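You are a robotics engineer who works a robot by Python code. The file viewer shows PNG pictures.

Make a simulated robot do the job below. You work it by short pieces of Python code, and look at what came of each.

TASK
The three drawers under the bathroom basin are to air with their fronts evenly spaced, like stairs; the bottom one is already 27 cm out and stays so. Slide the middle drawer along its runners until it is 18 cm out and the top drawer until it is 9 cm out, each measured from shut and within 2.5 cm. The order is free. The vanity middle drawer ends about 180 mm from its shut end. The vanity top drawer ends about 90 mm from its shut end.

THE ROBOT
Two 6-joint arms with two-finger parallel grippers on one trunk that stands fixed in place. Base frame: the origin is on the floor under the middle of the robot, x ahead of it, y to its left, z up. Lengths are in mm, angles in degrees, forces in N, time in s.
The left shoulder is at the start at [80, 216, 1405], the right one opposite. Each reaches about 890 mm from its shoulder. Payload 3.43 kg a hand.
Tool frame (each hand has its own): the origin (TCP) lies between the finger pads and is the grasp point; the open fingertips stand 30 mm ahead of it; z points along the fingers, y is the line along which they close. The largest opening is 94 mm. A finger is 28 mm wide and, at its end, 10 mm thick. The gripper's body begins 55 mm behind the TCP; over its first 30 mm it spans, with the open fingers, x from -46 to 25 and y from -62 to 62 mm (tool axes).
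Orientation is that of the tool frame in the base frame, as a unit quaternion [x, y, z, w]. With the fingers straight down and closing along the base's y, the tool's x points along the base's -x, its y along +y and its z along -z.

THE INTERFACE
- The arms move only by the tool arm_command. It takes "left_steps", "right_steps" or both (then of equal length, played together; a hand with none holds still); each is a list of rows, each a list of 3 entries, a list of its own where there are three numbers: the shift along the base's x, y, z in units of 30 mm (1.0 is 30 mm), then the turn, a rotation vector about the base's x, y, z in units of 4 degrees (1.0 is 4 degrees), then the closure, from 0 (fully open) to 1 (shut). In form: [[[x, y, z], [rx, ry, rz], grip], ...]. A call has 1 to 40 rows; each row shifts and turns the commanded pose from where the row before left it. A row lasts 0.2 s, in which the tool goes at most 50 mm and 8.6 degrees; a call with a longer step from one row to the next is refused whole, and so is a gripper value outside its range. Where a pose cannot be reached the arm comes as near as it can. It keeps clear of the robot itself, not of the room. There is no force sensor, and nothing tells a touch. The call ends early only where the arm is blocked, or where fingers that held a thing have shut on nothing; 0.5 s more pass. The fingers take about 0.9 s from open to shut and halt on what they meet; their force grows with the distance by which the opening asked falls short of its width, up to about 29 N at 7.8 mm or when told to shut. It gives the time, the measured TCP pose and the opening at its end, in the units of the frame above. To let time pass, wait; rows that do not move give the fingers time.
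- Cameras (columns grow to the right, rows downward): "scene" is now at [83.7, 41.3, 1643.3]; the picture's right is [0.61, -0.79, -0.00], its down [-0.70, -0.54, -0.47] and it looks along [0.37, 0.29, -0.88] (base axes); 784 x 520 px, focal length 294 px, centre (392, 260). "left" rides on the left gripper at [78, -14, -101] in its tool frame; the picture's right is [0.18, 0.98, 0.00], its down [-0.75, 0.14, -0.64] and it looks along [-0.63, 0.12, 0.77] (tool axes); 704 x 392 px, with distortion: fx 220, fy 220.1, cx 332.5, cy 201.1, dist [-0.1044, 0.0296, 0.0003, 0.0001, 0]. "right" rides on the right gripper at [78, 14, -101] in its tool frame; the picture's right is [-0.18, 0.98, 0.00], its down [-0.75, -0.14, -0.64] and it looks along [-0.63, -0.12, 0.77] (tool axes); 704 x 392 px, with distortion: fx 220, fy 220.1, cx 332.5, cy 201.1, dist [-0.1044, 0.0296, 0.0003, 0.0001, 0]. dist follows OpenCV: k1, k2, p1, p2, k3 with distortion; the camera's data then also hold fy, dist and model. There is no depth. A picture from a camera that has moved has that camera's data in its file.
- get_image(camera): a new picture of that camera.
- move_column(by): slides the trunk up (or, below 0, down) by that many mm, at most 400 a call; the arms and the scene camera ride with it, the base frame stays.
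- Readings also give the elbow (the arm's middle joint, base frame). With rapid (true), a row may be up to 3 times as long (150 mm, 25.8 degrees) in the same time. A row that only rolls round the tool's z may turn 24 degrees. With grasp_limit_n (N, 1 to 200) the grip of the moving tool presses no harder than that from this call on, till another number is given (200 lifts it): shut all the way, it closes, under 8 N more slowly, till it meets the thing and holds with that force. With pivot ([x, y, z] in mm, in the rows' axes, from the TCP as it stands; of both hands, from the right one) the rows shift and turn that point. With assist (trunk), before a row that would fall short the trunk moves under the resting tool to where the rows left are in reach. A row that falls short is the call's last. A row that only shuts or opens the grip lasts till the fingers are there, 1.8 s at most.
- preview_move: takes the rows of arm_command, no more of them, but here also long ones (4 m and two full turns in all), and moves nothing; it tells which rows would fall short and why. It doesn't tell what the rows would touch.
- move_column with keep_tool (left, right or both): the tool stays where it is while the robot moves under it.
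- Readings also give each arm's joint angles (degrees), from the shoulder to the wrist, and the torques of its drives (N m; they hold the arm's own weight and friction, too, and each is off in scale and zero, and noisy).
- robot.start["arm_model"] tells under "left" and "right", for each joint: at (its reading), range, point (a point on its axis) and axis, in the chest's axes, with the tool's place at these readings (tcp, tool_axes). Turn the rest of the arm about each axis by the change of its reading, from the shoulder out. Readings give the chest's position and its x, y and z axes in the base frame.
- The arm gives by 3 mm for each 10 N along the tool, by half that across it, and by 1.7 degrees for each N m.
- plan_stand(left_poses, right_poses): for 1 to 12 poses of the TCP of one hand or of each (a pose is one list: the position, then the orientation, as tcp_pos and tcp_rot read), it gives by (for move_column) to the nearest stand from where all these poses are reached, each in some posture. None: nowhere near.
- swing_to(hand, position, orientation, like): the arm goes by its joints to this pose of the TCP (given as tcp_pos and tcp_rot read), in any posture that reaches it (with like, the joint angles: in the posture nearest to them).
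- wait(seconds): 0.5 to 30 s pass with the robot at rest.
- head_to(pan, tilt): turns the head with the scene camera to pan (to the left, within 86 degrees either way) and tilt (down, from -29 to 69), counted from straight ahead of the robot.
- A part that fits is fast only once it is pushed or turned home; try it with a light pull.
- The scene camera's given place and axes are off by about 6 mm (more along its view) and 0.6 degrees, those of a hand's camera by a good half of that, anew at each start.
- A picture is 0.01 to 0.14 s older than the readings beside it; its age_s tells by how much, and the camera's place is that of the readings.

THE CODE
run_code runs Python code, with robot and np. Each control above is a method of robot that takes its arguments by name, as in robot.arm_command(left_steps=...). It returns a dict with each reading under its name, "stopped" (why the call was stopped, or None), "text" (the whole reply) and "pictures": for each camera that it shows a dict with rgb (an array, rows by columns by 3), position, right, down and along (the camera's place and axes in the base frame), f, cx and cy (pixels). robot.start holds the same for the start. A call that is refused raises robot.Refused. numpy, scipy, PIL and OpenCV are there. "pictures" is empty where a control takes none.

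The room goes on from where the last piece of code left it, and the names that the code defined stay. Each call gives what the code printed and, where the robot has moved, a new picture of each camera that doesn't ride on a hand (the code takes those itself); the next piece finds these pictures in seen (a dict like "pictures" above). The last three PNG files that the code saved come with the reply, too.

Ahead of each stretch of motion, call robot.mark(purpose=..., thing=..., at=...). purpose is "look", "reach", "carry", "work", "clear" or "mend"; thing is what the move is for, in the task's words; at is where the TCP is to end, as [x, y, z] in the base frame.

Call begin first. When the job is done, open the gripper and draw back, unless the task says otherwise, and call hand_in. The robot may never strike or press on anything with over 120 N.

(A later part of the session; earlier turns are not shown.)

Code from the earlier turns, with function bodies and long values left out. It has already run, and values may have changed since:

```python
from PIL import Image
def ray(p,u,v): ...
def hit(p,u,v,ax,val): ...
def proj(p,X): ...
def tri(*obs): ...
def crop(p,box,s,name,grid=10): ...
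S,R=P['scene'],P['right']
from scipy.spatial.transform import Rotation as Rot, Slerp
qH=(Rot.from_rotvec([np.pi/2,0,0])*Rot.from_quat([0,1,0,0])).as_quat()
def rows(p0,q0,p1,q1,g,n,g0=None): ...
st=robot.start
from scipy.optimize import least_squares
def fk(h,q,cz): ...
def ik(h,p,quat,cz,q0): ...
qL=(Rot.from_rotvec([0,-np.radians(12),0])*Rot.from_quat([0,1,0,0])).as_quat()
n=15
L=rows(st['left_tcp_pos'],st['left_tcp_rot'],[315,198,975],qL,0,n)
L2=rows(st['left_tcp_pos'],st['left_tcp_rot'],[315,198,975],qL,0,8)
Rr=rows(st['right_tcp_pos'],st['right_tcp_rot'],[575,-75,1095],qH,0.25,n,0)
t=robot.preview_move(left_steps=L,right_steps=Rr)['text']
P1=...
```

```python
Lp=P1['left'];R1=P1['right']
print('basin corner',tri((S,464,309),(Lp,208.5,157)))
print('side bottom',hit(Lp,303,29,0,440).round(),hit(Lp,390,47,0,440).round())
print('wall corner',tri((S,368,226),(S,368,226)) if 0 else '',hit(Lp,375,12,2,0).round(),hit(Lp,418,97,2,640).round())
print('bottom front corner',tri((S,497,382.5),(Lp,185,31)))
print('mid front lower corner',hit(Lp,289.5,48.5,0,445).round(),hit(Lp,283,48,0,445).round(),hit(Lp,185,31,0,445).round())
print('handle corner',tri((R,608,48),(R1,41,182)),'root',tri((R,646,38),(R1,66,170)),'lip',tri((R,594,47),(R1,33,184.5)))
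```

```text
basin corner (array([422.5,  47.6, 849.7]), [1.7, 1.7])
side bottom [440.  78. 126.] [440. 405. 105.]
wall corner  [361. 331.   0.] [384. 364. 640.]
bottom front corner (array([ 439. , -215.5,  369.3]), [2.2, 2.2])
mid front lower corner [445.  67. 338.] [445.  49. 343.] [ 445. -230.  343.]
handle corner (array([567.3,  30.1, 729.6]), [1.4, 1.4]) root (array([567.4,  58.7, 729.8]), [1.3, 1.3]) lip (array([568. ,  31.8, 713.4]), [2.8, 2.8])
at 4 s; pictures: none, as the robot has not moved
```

```python
robot.mark(purpose='reach',thing='vanity top drawer',at=[575,-75,721])
r=robot.move_column(by=-374);print(r['text'])
P2={}
for c in ['left','right']:
    P2[c]=robot.get_image(camera=c)['pictures'][c]
    Image.fromarray(P2[c]['rgb']).resize((1408,784),Image.LANCZOS).save(c+'.png')
```

```text
time_s: 8.3
left_tcp_pos: [314.2, 197.5, 602.9]
left_tcp_rot: [0.0, 0.994, 0.0, 0.105]
left_finger_gap: 94.2
left_joint angles: [-5.2, -22.3, 0.0, 141.4, -1.0, -106.9, 4.7]
left_joint torques: [-0.05, 2.66, 0.34, 5.4, 0.01, 0.28, 0.0]
left_elbow: [-24.7, 221.3, 677.6]
right_tcp_pos: [575.5, -75.6, 722.1]
right_tcp_rot: [0.0, 0.708, 0.707, 0.001]
right_finger_gap: 71.9
right_joint angles: [7.4, 23.6, 0.0, 74.8, 91.0, -97.2, 8.4]
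right_joint torques: [-1.25, 14.97, 0.11, 6.17, 1.53, 0.1, -0.28]
right_elbow: [256.8, -239.4, 712.8]
trunk travel left (down, up): [-362.0, 478.0]
chest position: [1.2, 0.2, 1030.3]
chest axes: [[1.0, 0.0, -0.0001], [0.0, 1.0, 0.0], [0.0001, 0.0, 1.0]]
head pan, tilt: [37.8, 61.7]
at 8 s; pictures: scene, left.png, right.png
```

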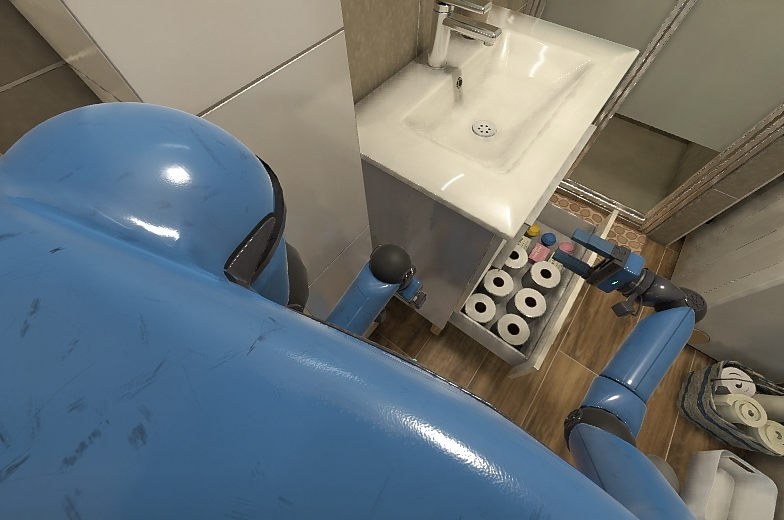

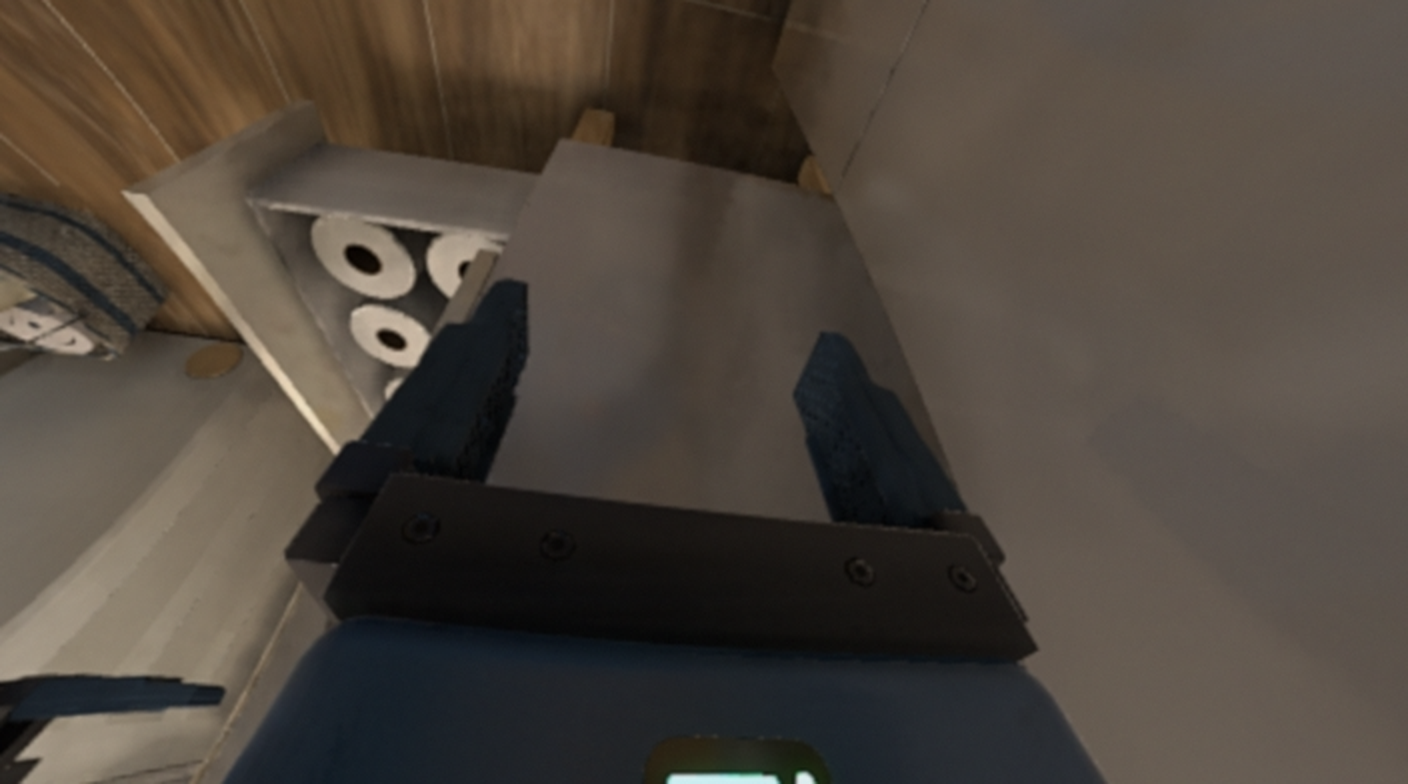

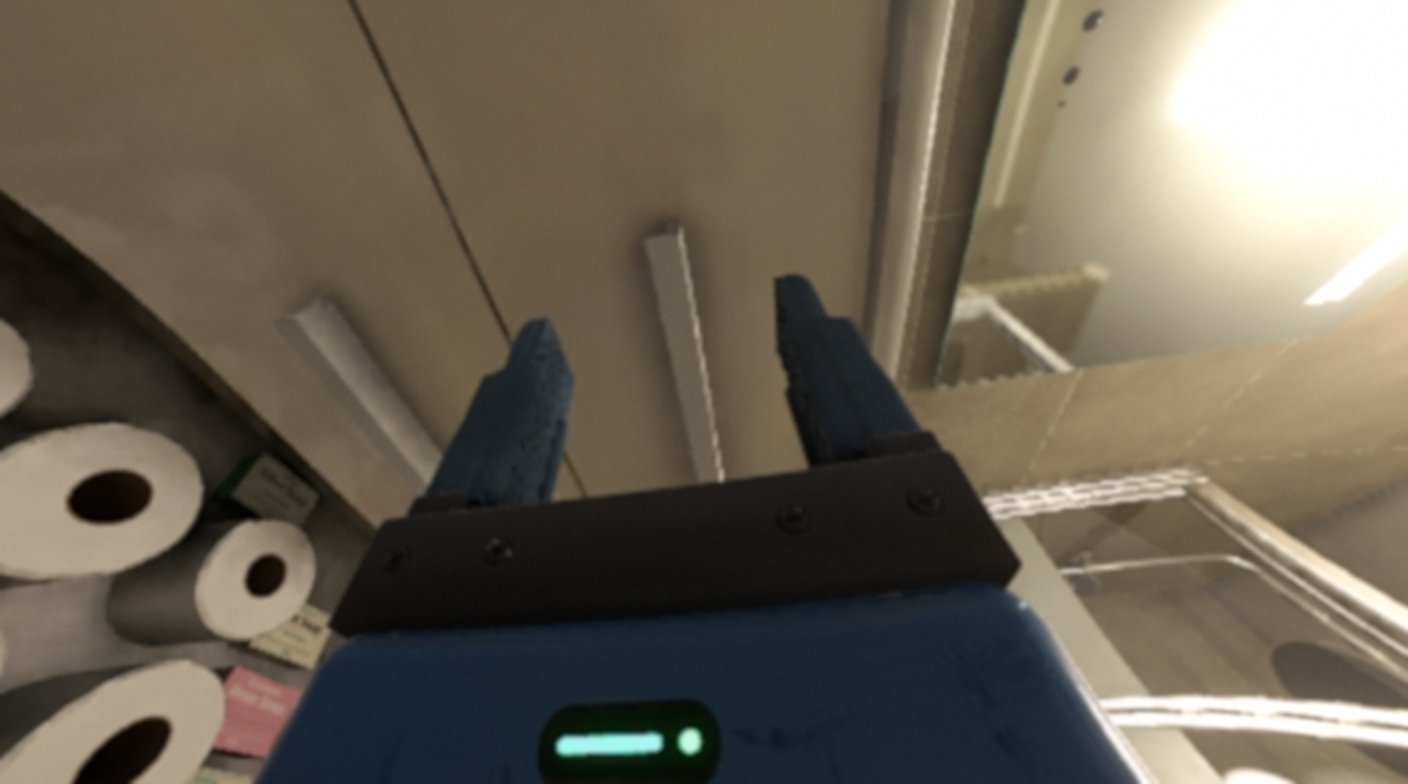

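```python
R2=P2['right'];L2p=P2['left'];S2=seen['scene']
crop(R2,(300,95,370,155),16,'a.png')
crop(R2,(125,135,195,195),16,'b.png')
crop(S2,(430,180,570,390),6,'c.png')
print('corner',tri((R,608,48),(R1,41,182),(R2,338.5,117)),'root',tri((R,646,38),(R1,66,170),(R2,339.5,111)),'lip',tri((R,594,47),(R1,33,184.5),(R2,322,120)))
print('mcorner',tri((R,489.5,41),(R2,145,157.5)),'mroot',tri((R,504,39),(R2,163,148)),'mlip',tri((R,485,41.5),(R2,138.5,160)))
print('fronts',hit(L2p,61.5,95.5,0,440).round(),hit(L2p,70,96,0,440).round(),hit(L2p,240,124.5,0,440).round(),hit(L2p,249,126,0,440).round(),hit(L2p,280,70,0,440).round())
```

```text
corner (array([567.3,  30.1, 729.6]), [1.5, 1.3, 0.2]) root (array([568.3,  57.5, 730.8]), [2.5, 0.5, 2.4]) lip (array([567.9,  31.6, 713.7]), [2.8, 2.7, 0.0])
mcorner (array([563.7,  22.9, 520.7]), [0.6, 0.6]) mroot (array([564.4,  45.3, 527.4]), [1.4, 1.4]) mlip (array([563. ,  15.9, 518.5]), [0.0, 0.0])
fronts [ 440. -229.  372.] [ 440. -220.  369.] [440.  56. 374.] [440.  71. 375.] [440.  74. 135.]
at 8 s; pictures: a.png, b.png, c.png
```

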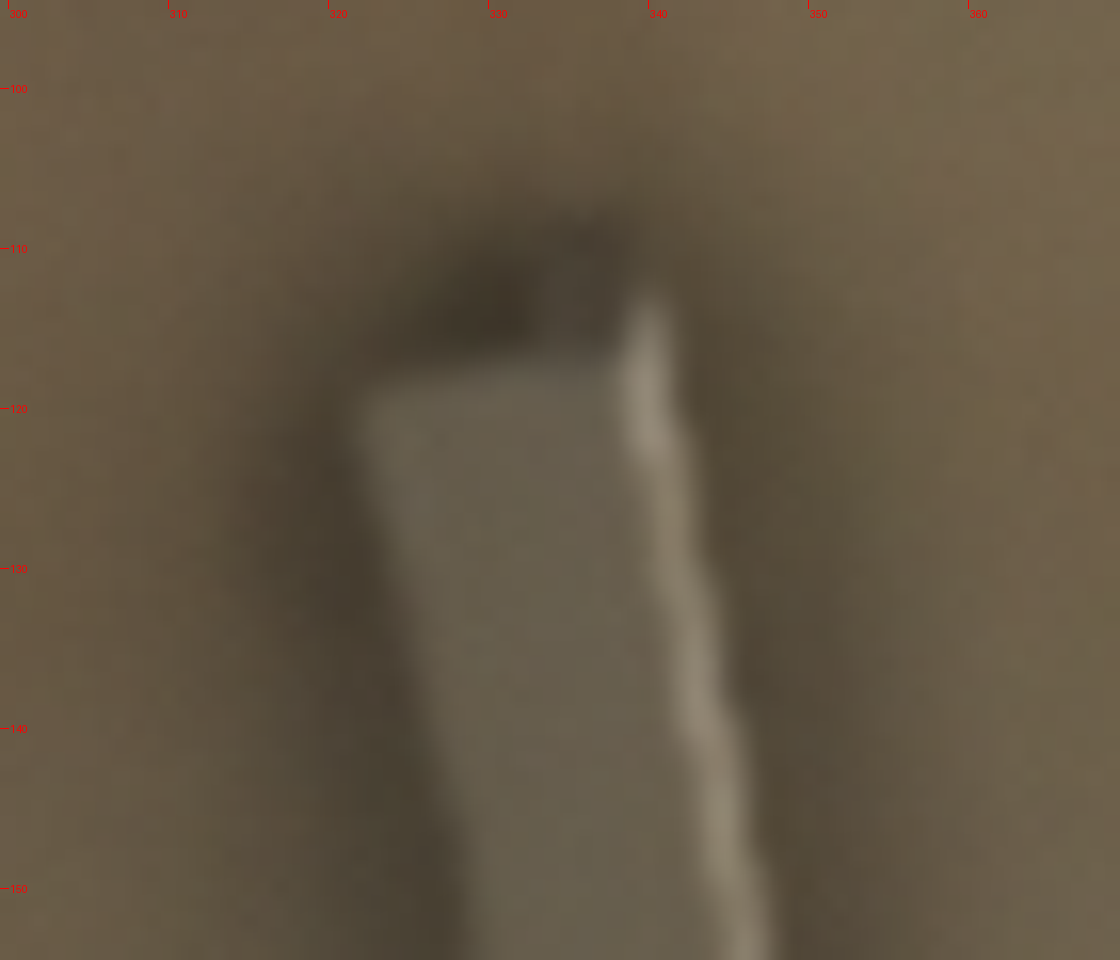

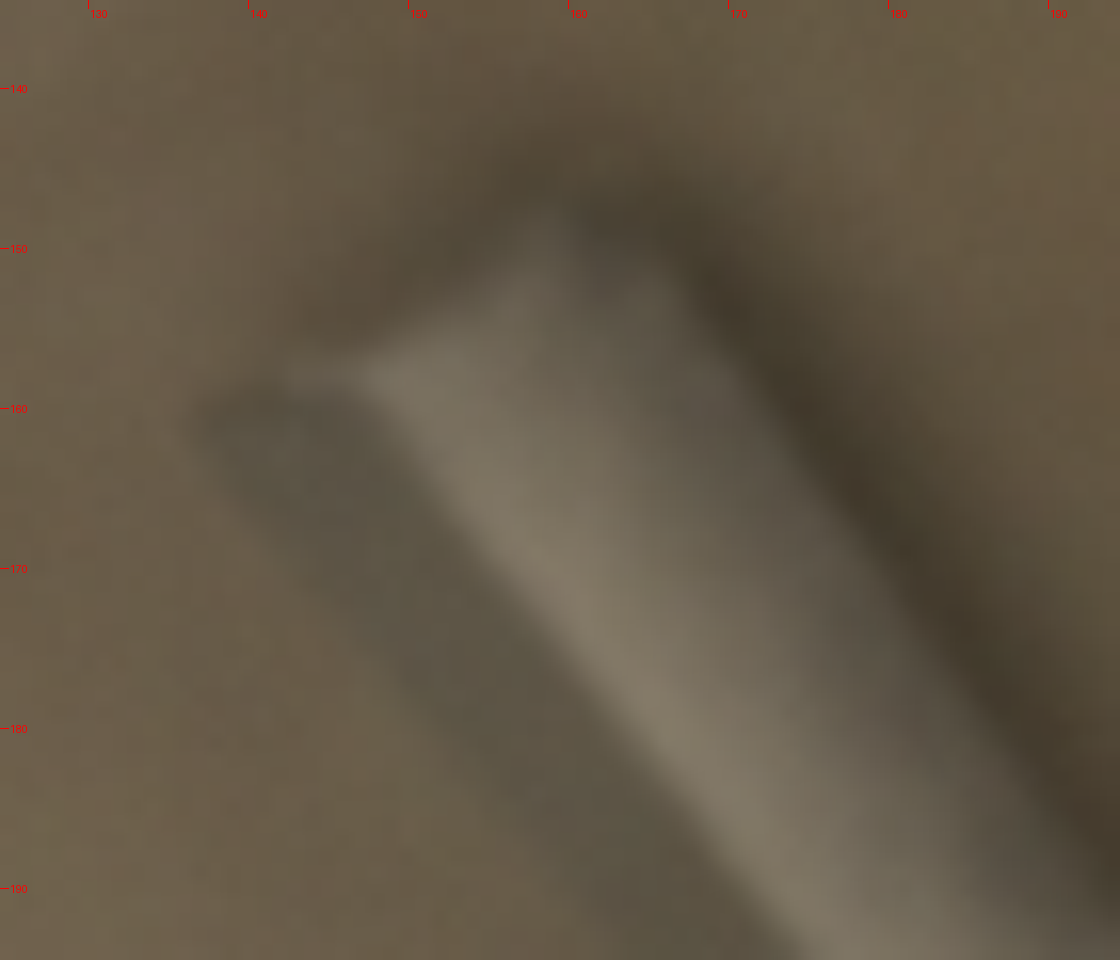

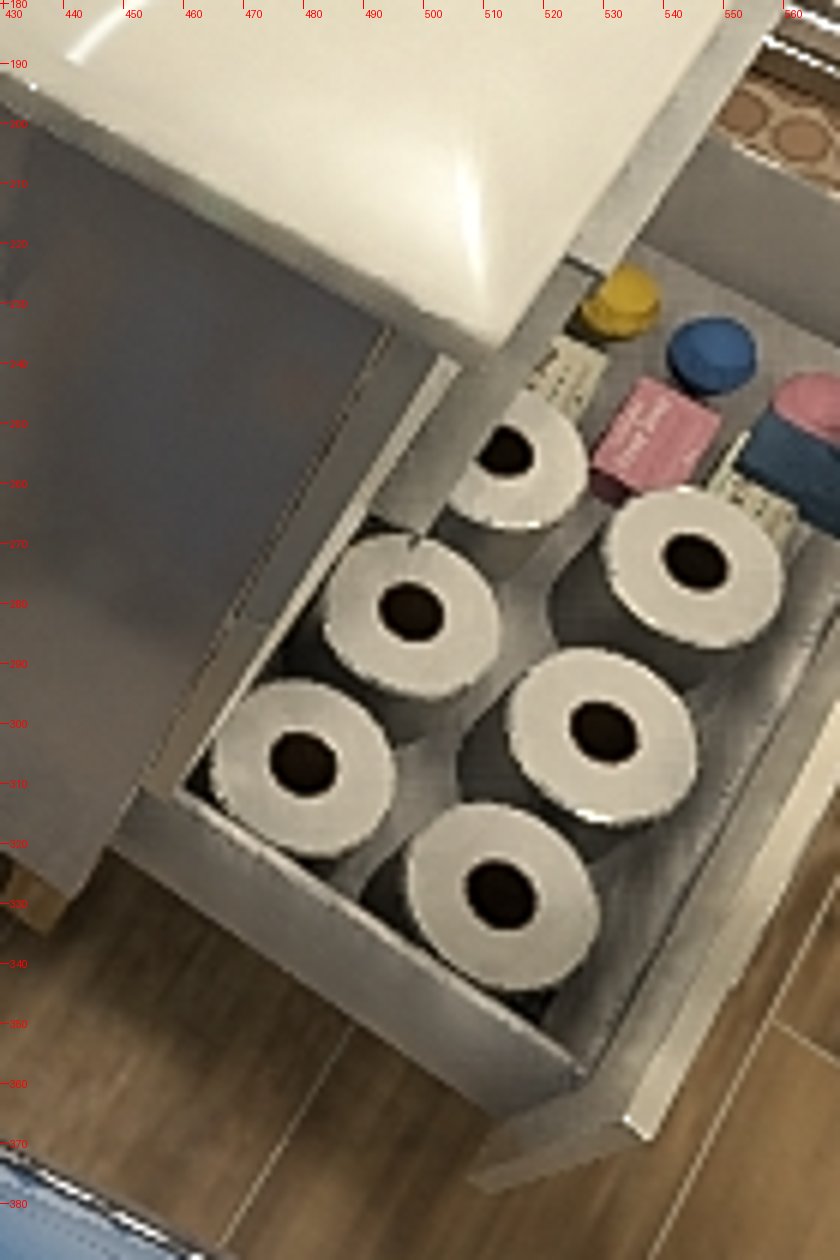

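```python
def pic(c,name=None):
    p=robot.get_image(camera=c)['pictures'][c]
    Image.fromarray(p['rgb']).resize((p['rgb'].shape[1]*2,p['rgb'].shape[0]*2),Image.LANCZOS).save((name or c)+'.png');return p
def show(r): print({k:r[k] for k in ('stopped','right_tcp_pos','right_tcp_rot','right_finger_gap','right_joint angles','right_joint torques','chest position')})
robot.mark(purpose='reach',thing='vanity top drawer',at=[625,22,721.5])
Rr=rows(r['right_tcp_pos'],qH,[625,22,721.5],qH,0.55,8,0.25)
r=robot.arm_command(right_steps=Rr);show(r)
R3=pic('right','a')
if not r['stopped']:
    r=robot.arm_command(right_steps=[[[0,0,0],[0,0,0],1]]);show(r)
    R4=pic('right','b')
```

```text
{'stopped': None, 'right_tcp_pos': [624.4, 21.5, 719.2], 'right_tcp_rot': [0.001, 0.707, 0.708, -0.002], 'right_finger_gap': 41.1, 'right_joint angles': [-3.5, 32.7, 0.0, 59.4, 90.0, -86.5, 2.2], 'right_joint torques': [-0.99, 17.77, 0.2, 6.11, 1.6, -0.07, -0.29], 'chest position': [1.3, 0.2, 1030.5]}
{'stopped': None, 'right_tcp_pos': [624.4, 23.5, 721.7], 'right_tcp_rot': [0.0, 0.706, 0.708, 0.0], 'right_finger_gap': 16.9, 'right_joint angles': [-3.5, 32.7, 0.0, 59.5, 90.1, -86.5, 2.2], 'right_joint torques': [-1.22, 15.82, 0.29, 5.94, 0.93, 0.18, -0.04], 'chest position': [0.9, 0.2, 1030.5]}
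at 11 s; pictures: scene, a.png, b.png
```

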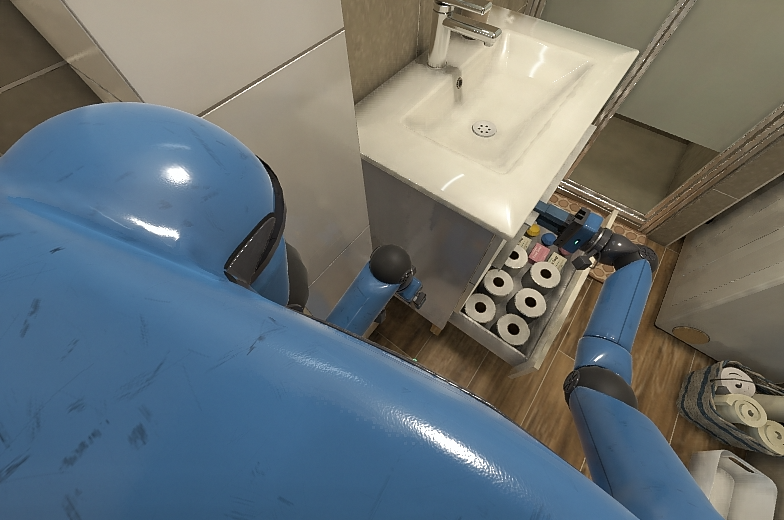

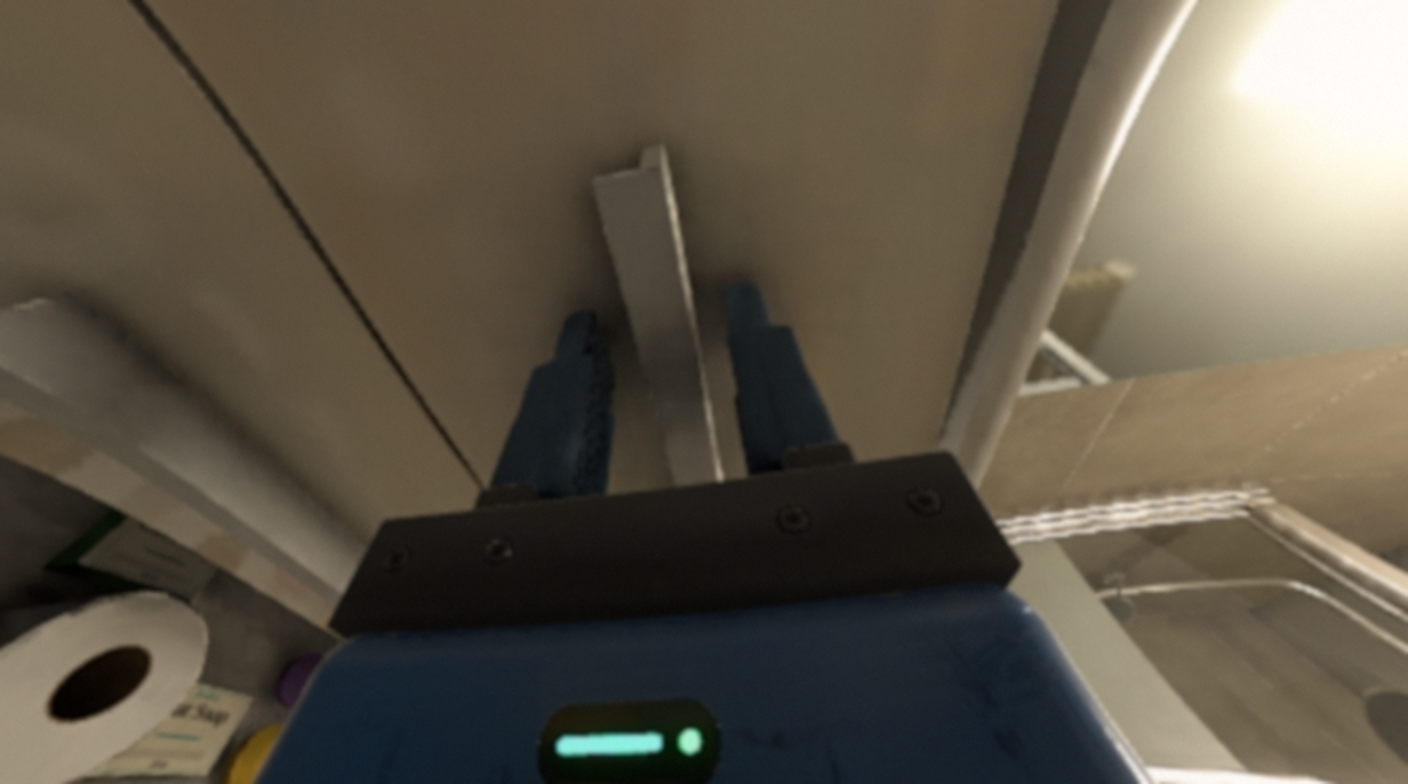

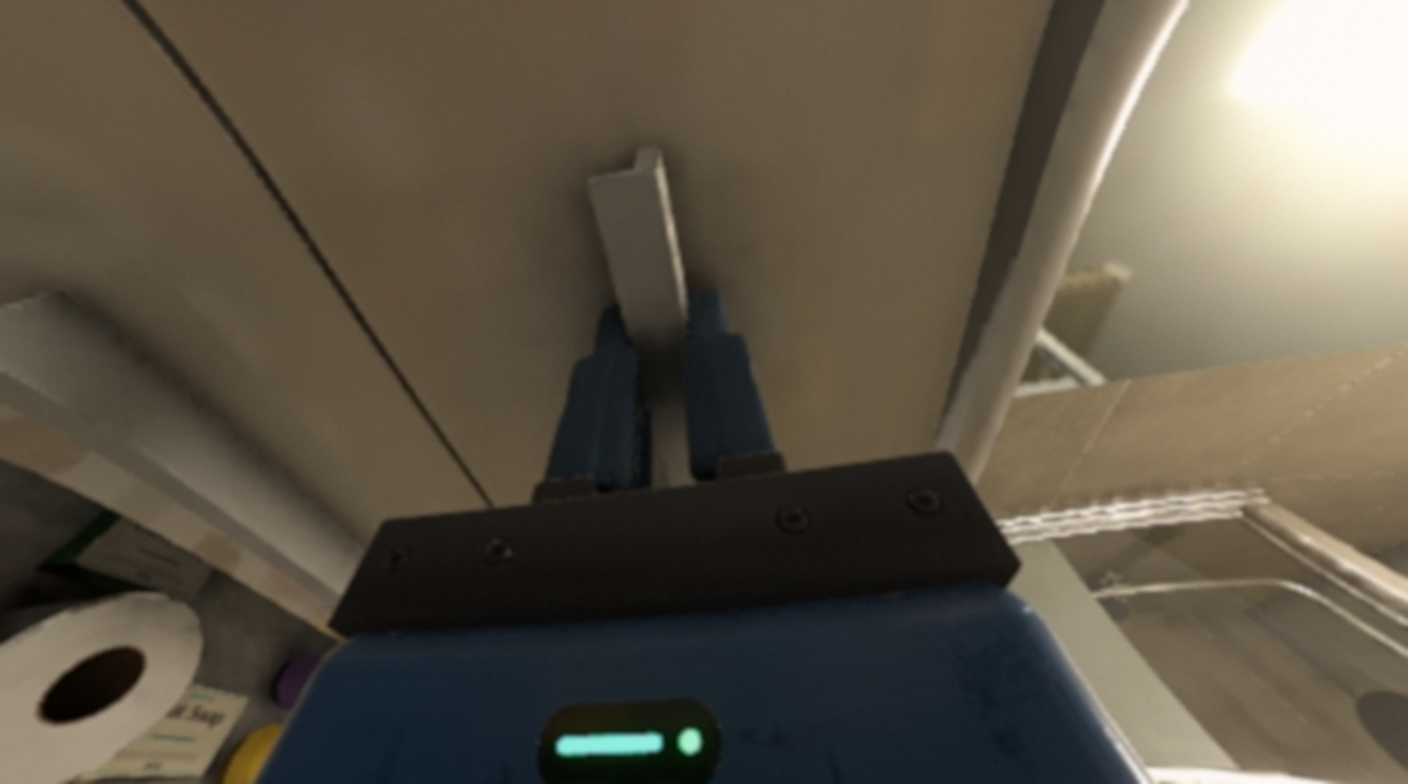

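```python
y0_top=r['right_tcp_pos'][1]
robot.mark(purpose='work',thing='vanity top drawer',at=[624.4,y0_top-90,721.7])
r=robot.arm_command(right_steps=rows([0,0,0],qH,[0,-90,0],qH,1,10));show(r)
R5=pic('right','a');L5=pic('left','b')
```

```text
{'stopped': None, 'right_tcp_pos': [624.3, -65.6, 722.0], 'right_tcp_rot': [0.0, 0.706, 0.708, -0.001], 'right_finger_gap': 16.9, 'right_joint angles': [5.7, 33.1, 0.0, 59.0, 90.4, -95.8, 2.1], 'right_joint torques': [0.47, 16.44, 0.3, 5.09, 1.38, -0.48, -0.28], 'chest position': [1.5, 0.4, 1030.4]}
at 14 s; pictures: scene, a.png, b.png
```

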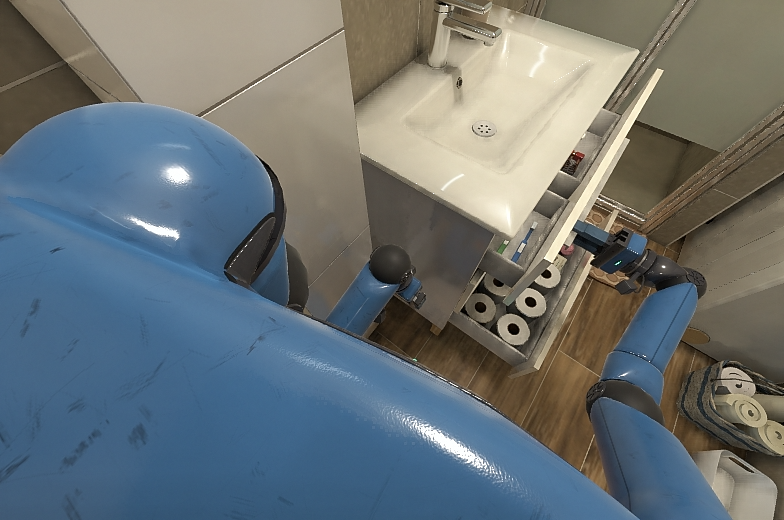

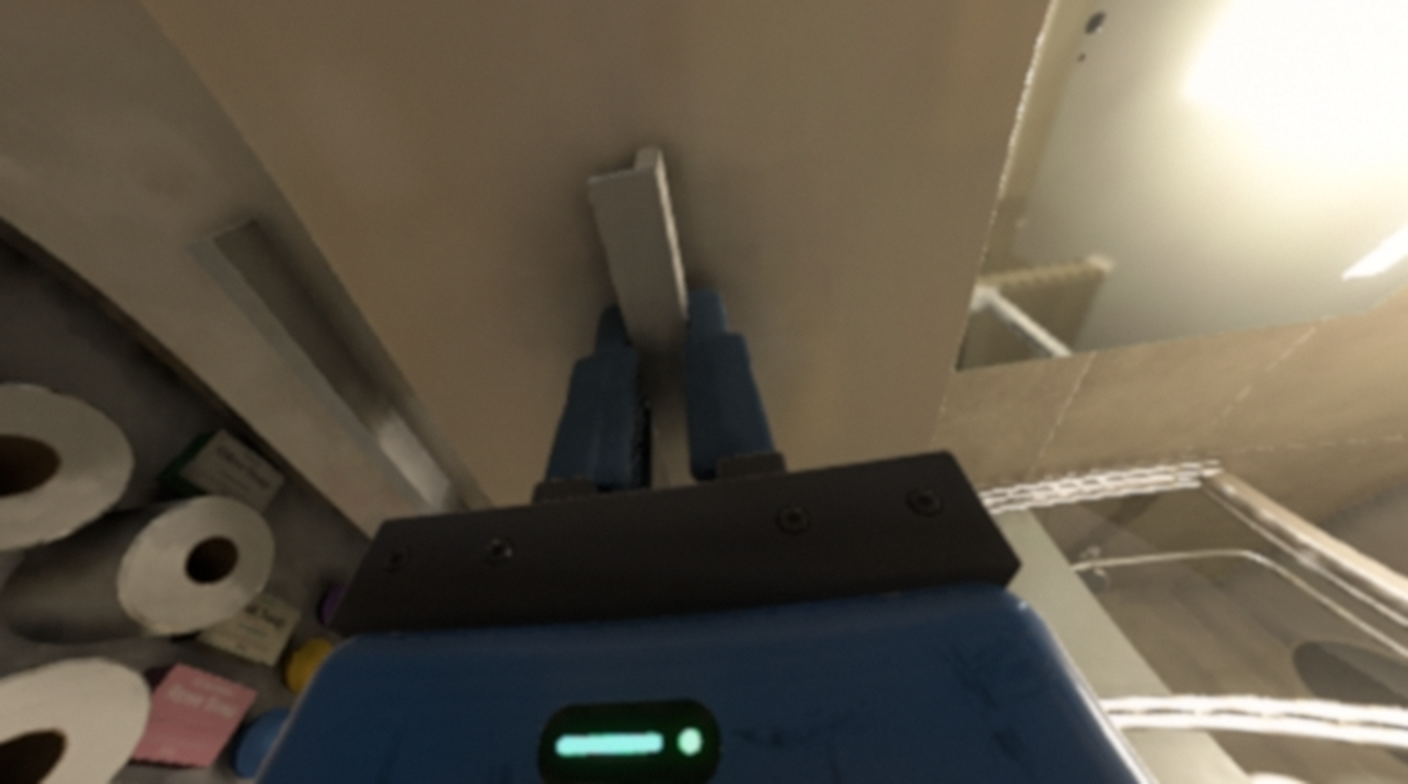

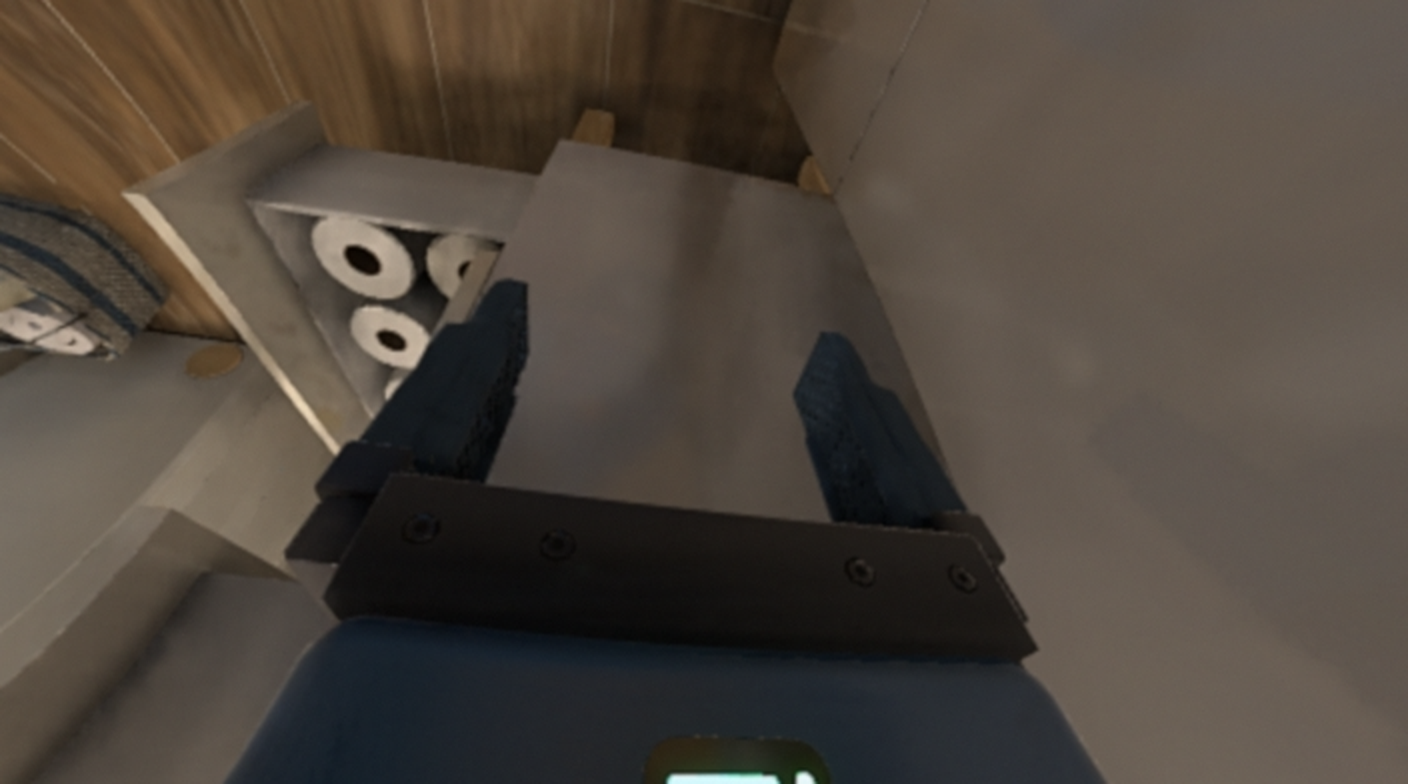

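```python
print('mcorner',tri((R,489.5,41),(R2,147,158),(R5,105.5,119)),hit(R2,147,158,1,30).round(1),hit(R5,105.5,119,1,30).round(1))
print('mlip',hit(R2,136.5,161,1,30).round(1),hit(R5,94.5,123,1,30).round(1))
print('scene',tri((S2,500,269),(R2,147,158)),tri((S2,530,225),(R2,338.5,117)))
print('floor under left',hit(L5,300,0,2,0).round())
```

```text
mcorner (array([566.2,  25.3, 518.2]), [2.7, 0.9, 2.6]) [567.7  30.  514.4] [569.4  30.  512.2]
mlip [568.4  30.  499.1] [570.4  30.  498.1]
scene (array([567.1,  26.8, 518.4]), [0.6, 0.6]) (array([568.5,  30.4, 730.3]), [1.0, 1.0])
floor under left [319.  93.   0.]
at 14 s; pictures: none, as the robot has not moved
```

```python
robot.mark(purpose='clear',thing='vanity top drawer',at=[624,-113,722])
r=robot.arm_command(right_steps=[[[0,0,0],[0,0,0],0.5]]+rows([0,0,0],qH,[0,-47,0],qH,0.5,4));show(r)
if not r['stopped'] and r['right_tcp_pos'][1]<-105:
    R6=pic('right','a')
    robot.mark(purpose='reach',thing='vanity middle drawer',at=[624,-113,509])
    r=robot.move_column(by=-213);show(r)
    R7=pic('right','b');L7=pic('left','c')
```

```text
{'stopped': None, 'right_tcp_pos': [626.2, -114.5, 719.1], 'right_tcp_rot': [0.002, 0.706, 0.708, 0.003], 'right_finger_gap': 46.8, 'right_joint angles': [10.8, 34.4, 0.0, 56.4, 90.3, -100.3, 0.8], 'right_joint torques': [-1.68, 17.72, 0.04, 5.75, 1.47, -0.15, -0.25], 'chest position': [1.3, 0.1, 1030.5]}
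{'stopped': None, 'right_tcp_pos': [625.2, -113.1, 506.5], 'right_tcp_rot': [0.002, 0.706, 0.708, 0.003], 'right_finger_gap': 46.8, 'right_joint angles': [10.8, 34.5, 0.0, 56.1, 90.3, -100.4, 0.7], 'right_joint torques': [-0.95, 18.06, 0.17, 6.17, 1.44, -0.06, -0.25], 'chest position': [-0.8, 0.6, 817.3]}
at 18 s; pictures: scene, a.png, b.png, c.png
```

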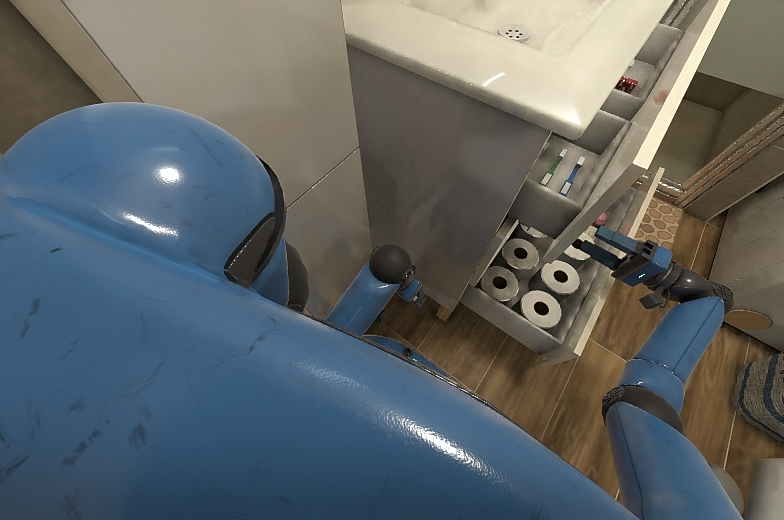

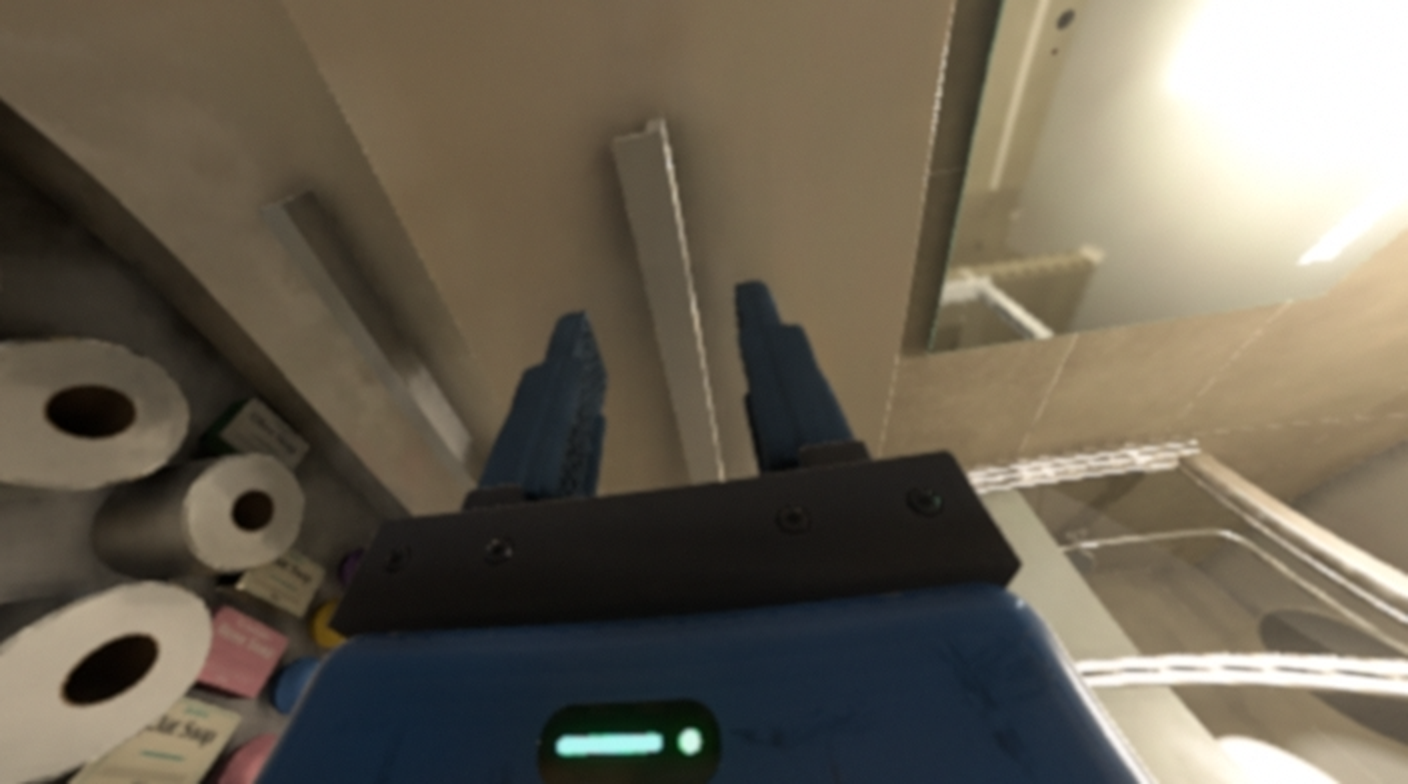

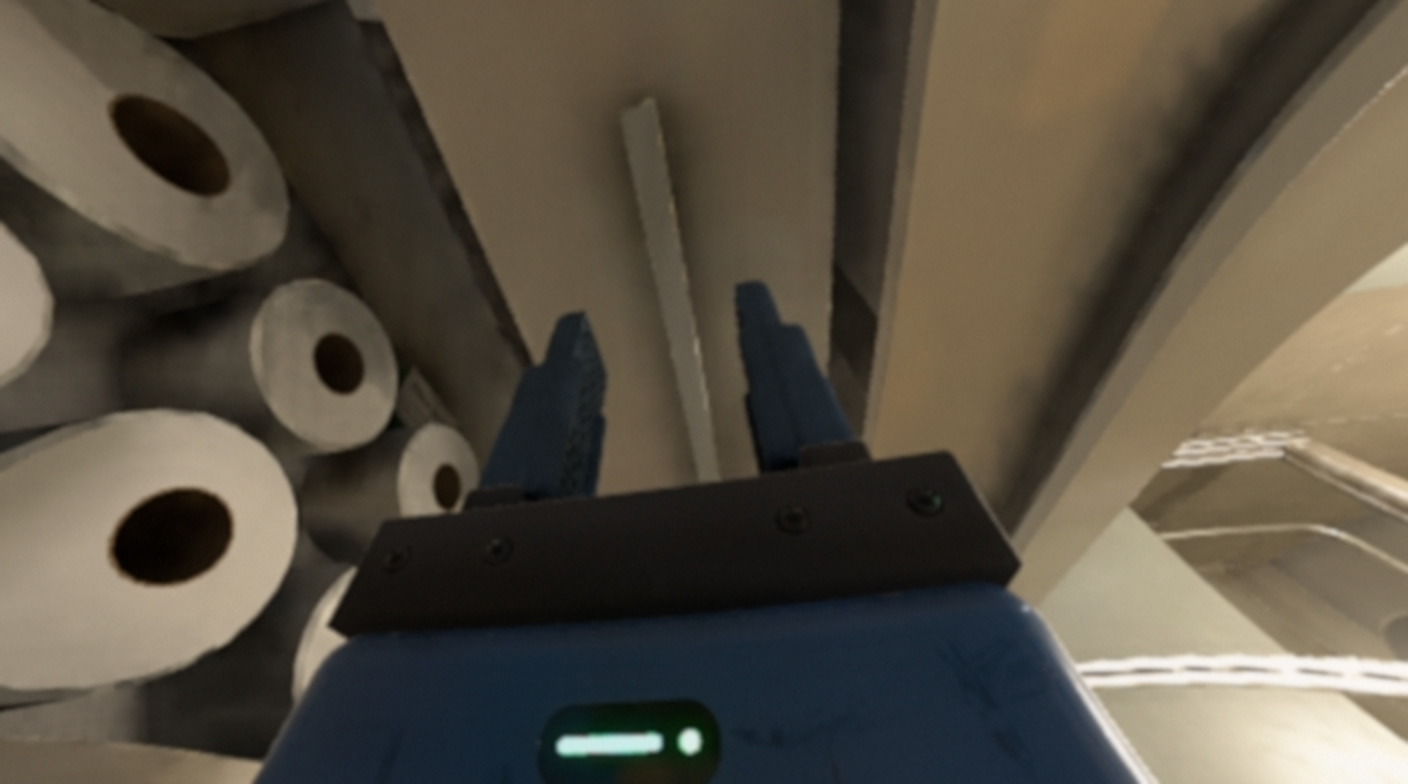

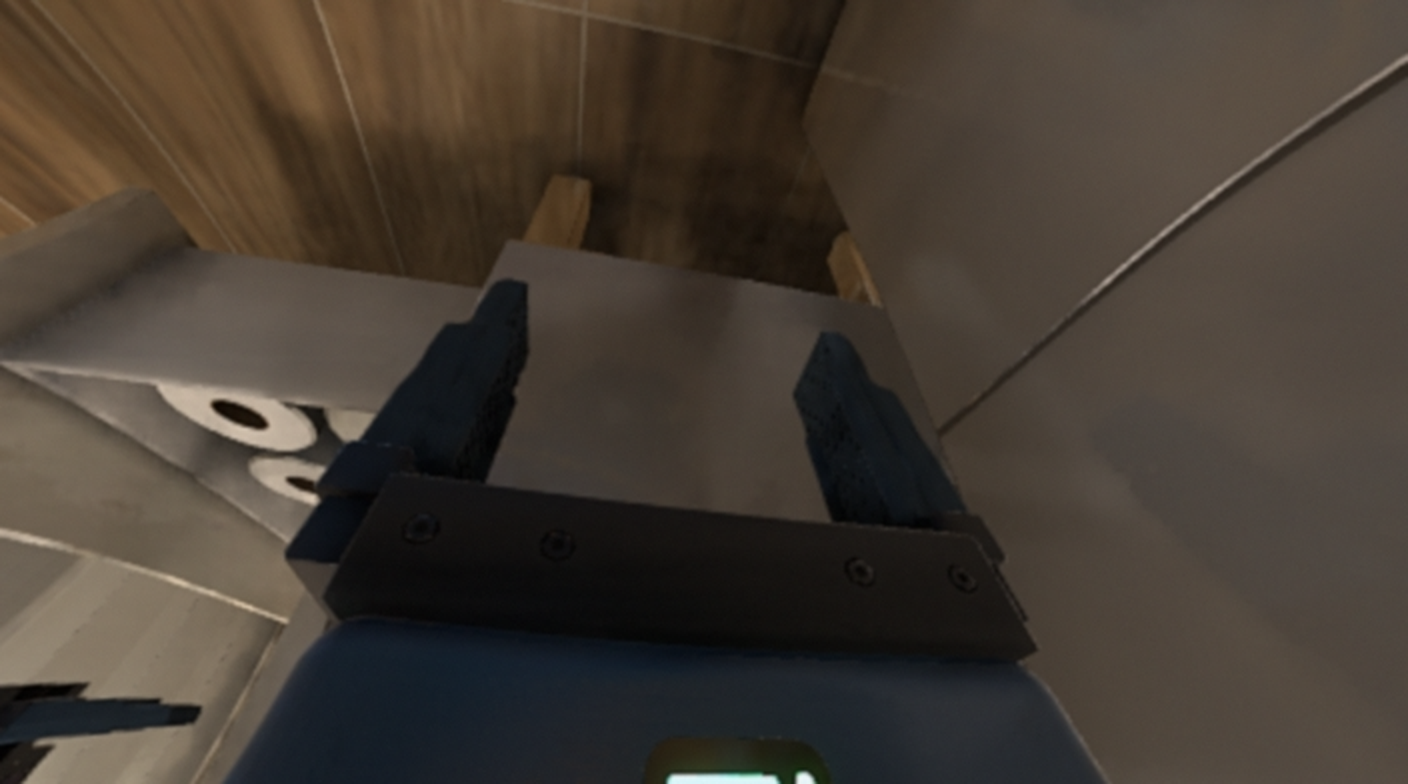

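```python
S7=seen['scene']
print(tri((R7,327.5,53),(R2,147,158),(R6,141,101.5)),tri((R7,311,56),(R2,136.5,161),(R6,132,104.5)),tri((R7,327,48.5),(R6,154,96)))
print(hit(R7,329,150,1,29).round(1),hit(R7,345.5,148,1,29).round(1))
print('top now',hit(R6,331.5,64.5,0,567.5).round(1),hit(R5,328,82,0,567.5).round(1),hit(R4,328,82,0,567.5).round(1))
A=rows(r['right_tcp_pos'],qH,[625,22,508],qH,0.5,8)
print(robot.preview_move(right_steps=A+rows([0,0,0],qH,[0,-180,0],qH,1,16)+rows([0,0,0],qH,[-20,-65,20],qH,0,5))['text'])
```

```text
(array([568.4,  31.6, 513. ]), [0.2, 0.3, 0.2]) (array([568.9,  33.4, 496.8]), [0.6, 1.2, 1.3]) (array([567.6,  55.6, 512.5]), [1.1, 1.1])
[670.2  29.  494.5] [671.2  29.  514.7]
top now [567.5 -57.7 731.1] [567.5 -60.4 730.2] [567.5  30.7 730.8]
every row is in reach
at 18 s; pictures: scene
```

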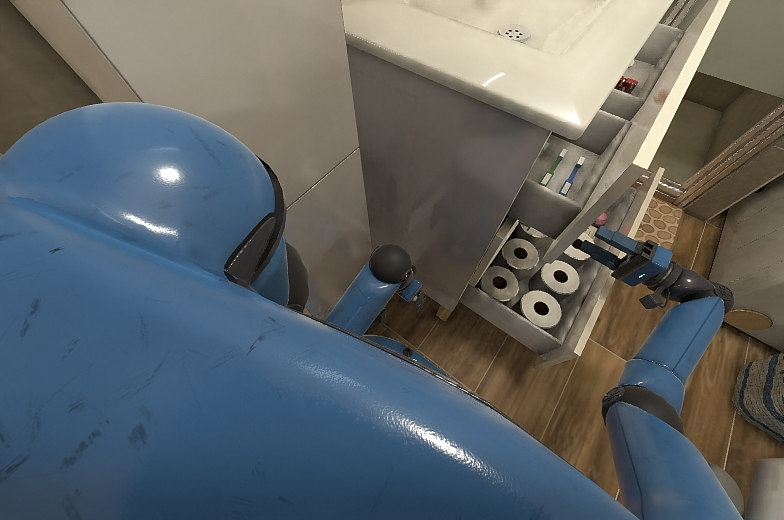

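```python
robot.mark(purpose='reach',thing='vanity middle drawer',at=[625,22,505])
r=robot.arm_command(right_steps=rows(r['right_tcp_pos'],qH,[625,22,505],qH,0.5,9));show(r)
if not r['stopped']:
    r=robot.arm_command(right_steps=[[[0,0,0],[0,0,0],1]]);show(r)
R8=pic('right','a')
```

```text
{'stopped': None, 'right_tcp_pos': [625.3, 20.6, 505.2], 'right_tcp_rot': [0.003, 0.706, 0.708, 0.003], 'right_finger_gap': 46.8, 'right_joint angles': [-3.3, 32.6, 0.0, 59.1, 90.0, -86.3, 1.7], 'right_joint torques': [-1.4, 16.79, 0.14, 6.62, 1.53, -0.05, -0.19], 'chest position': [-0.6, 0.6, 817.3]}
{'stopped': None, 'right_tcp_pos': [624.9, 20.3, 504.8], 'right_tcp_rot': [0.003, 0.706, 0.708, 0.003], 'right_finger_gap': 16.6, 'right_joint angles': [-3.3, 32.5, 0.0, 59.3, 90.0, -86.3, 1.7], 'right_joint torques': [-0.84, 19.03, 0.29, 7.02, 2.04, 0.09, -0.15], 'chest position': [-0.5, 0.6, 817.3]}
at 22 s; pictures: scene, a.png
```

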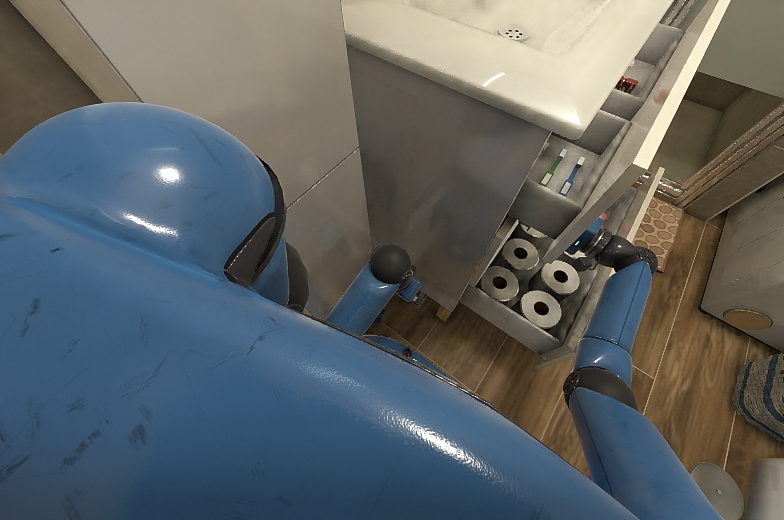

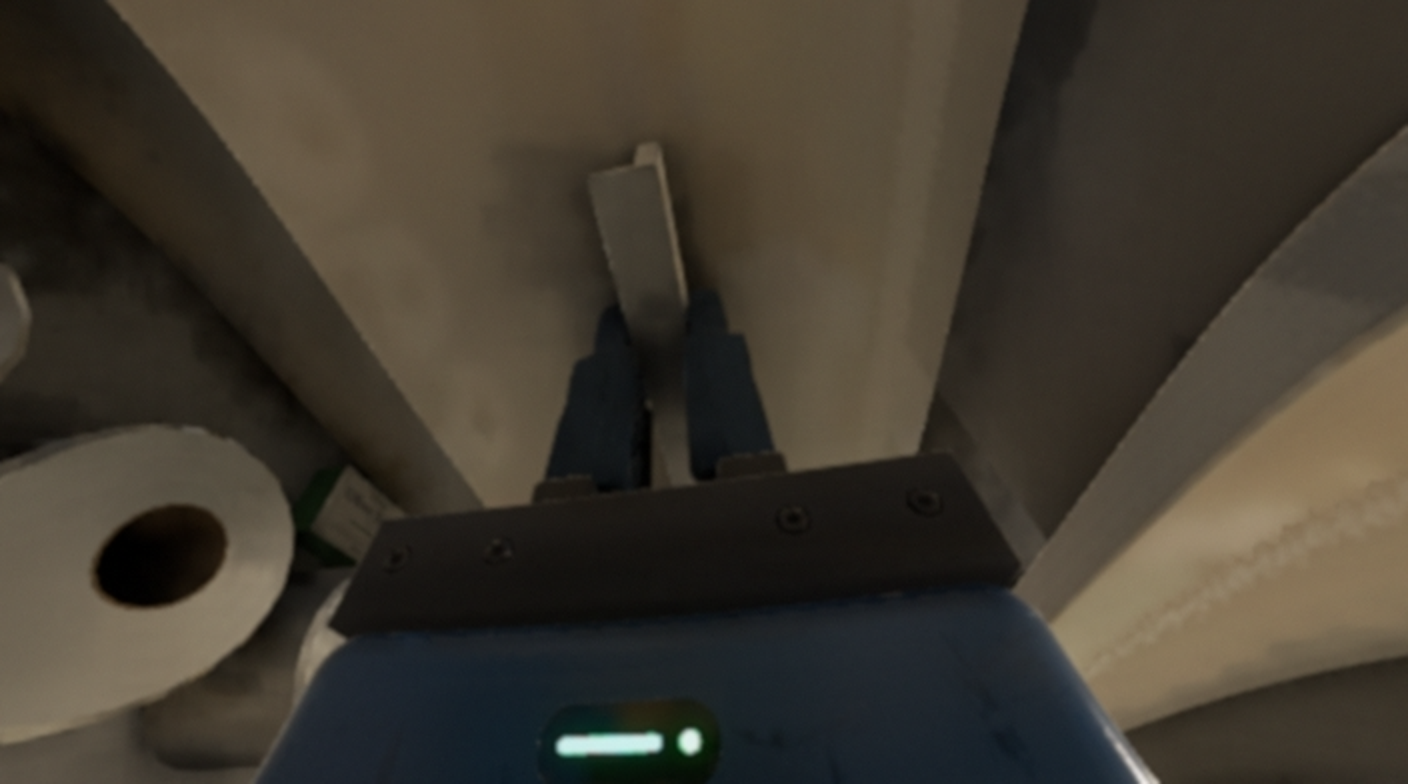

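```python
y0_mid=r['right_tcp_pos'][1]
robot.mark(purpose='work',thing='vanity middle drawer',at=[625,y0_mid-180,505])
r=robot.arm_command(right_steps=rows([0,0,0],qH,[0,-180,0],qH,1,16));show(r)
R9=pic('right','a');L9=pic('left','b')
```

```text
{'stopped': None, 'right_tcp_pos': [625.2, -158.9, 503.8], 'right_tcp_rot': [0.0, 0.707, 0.708, 0.001], 'right_finger_gap': 16.6, 'right_joint angles': [15.2, 36.9, 0.0, 51.7, 89.6, -105.1, -1.5], 'right_joint torques': [0.55, 22.47, 0.06, 8.12, 3.34, -0.17, -0.15], 'chest position': [0.5, 0.7, 817.3]}
at 26 s; pictures: scene, a.png, b.png
```

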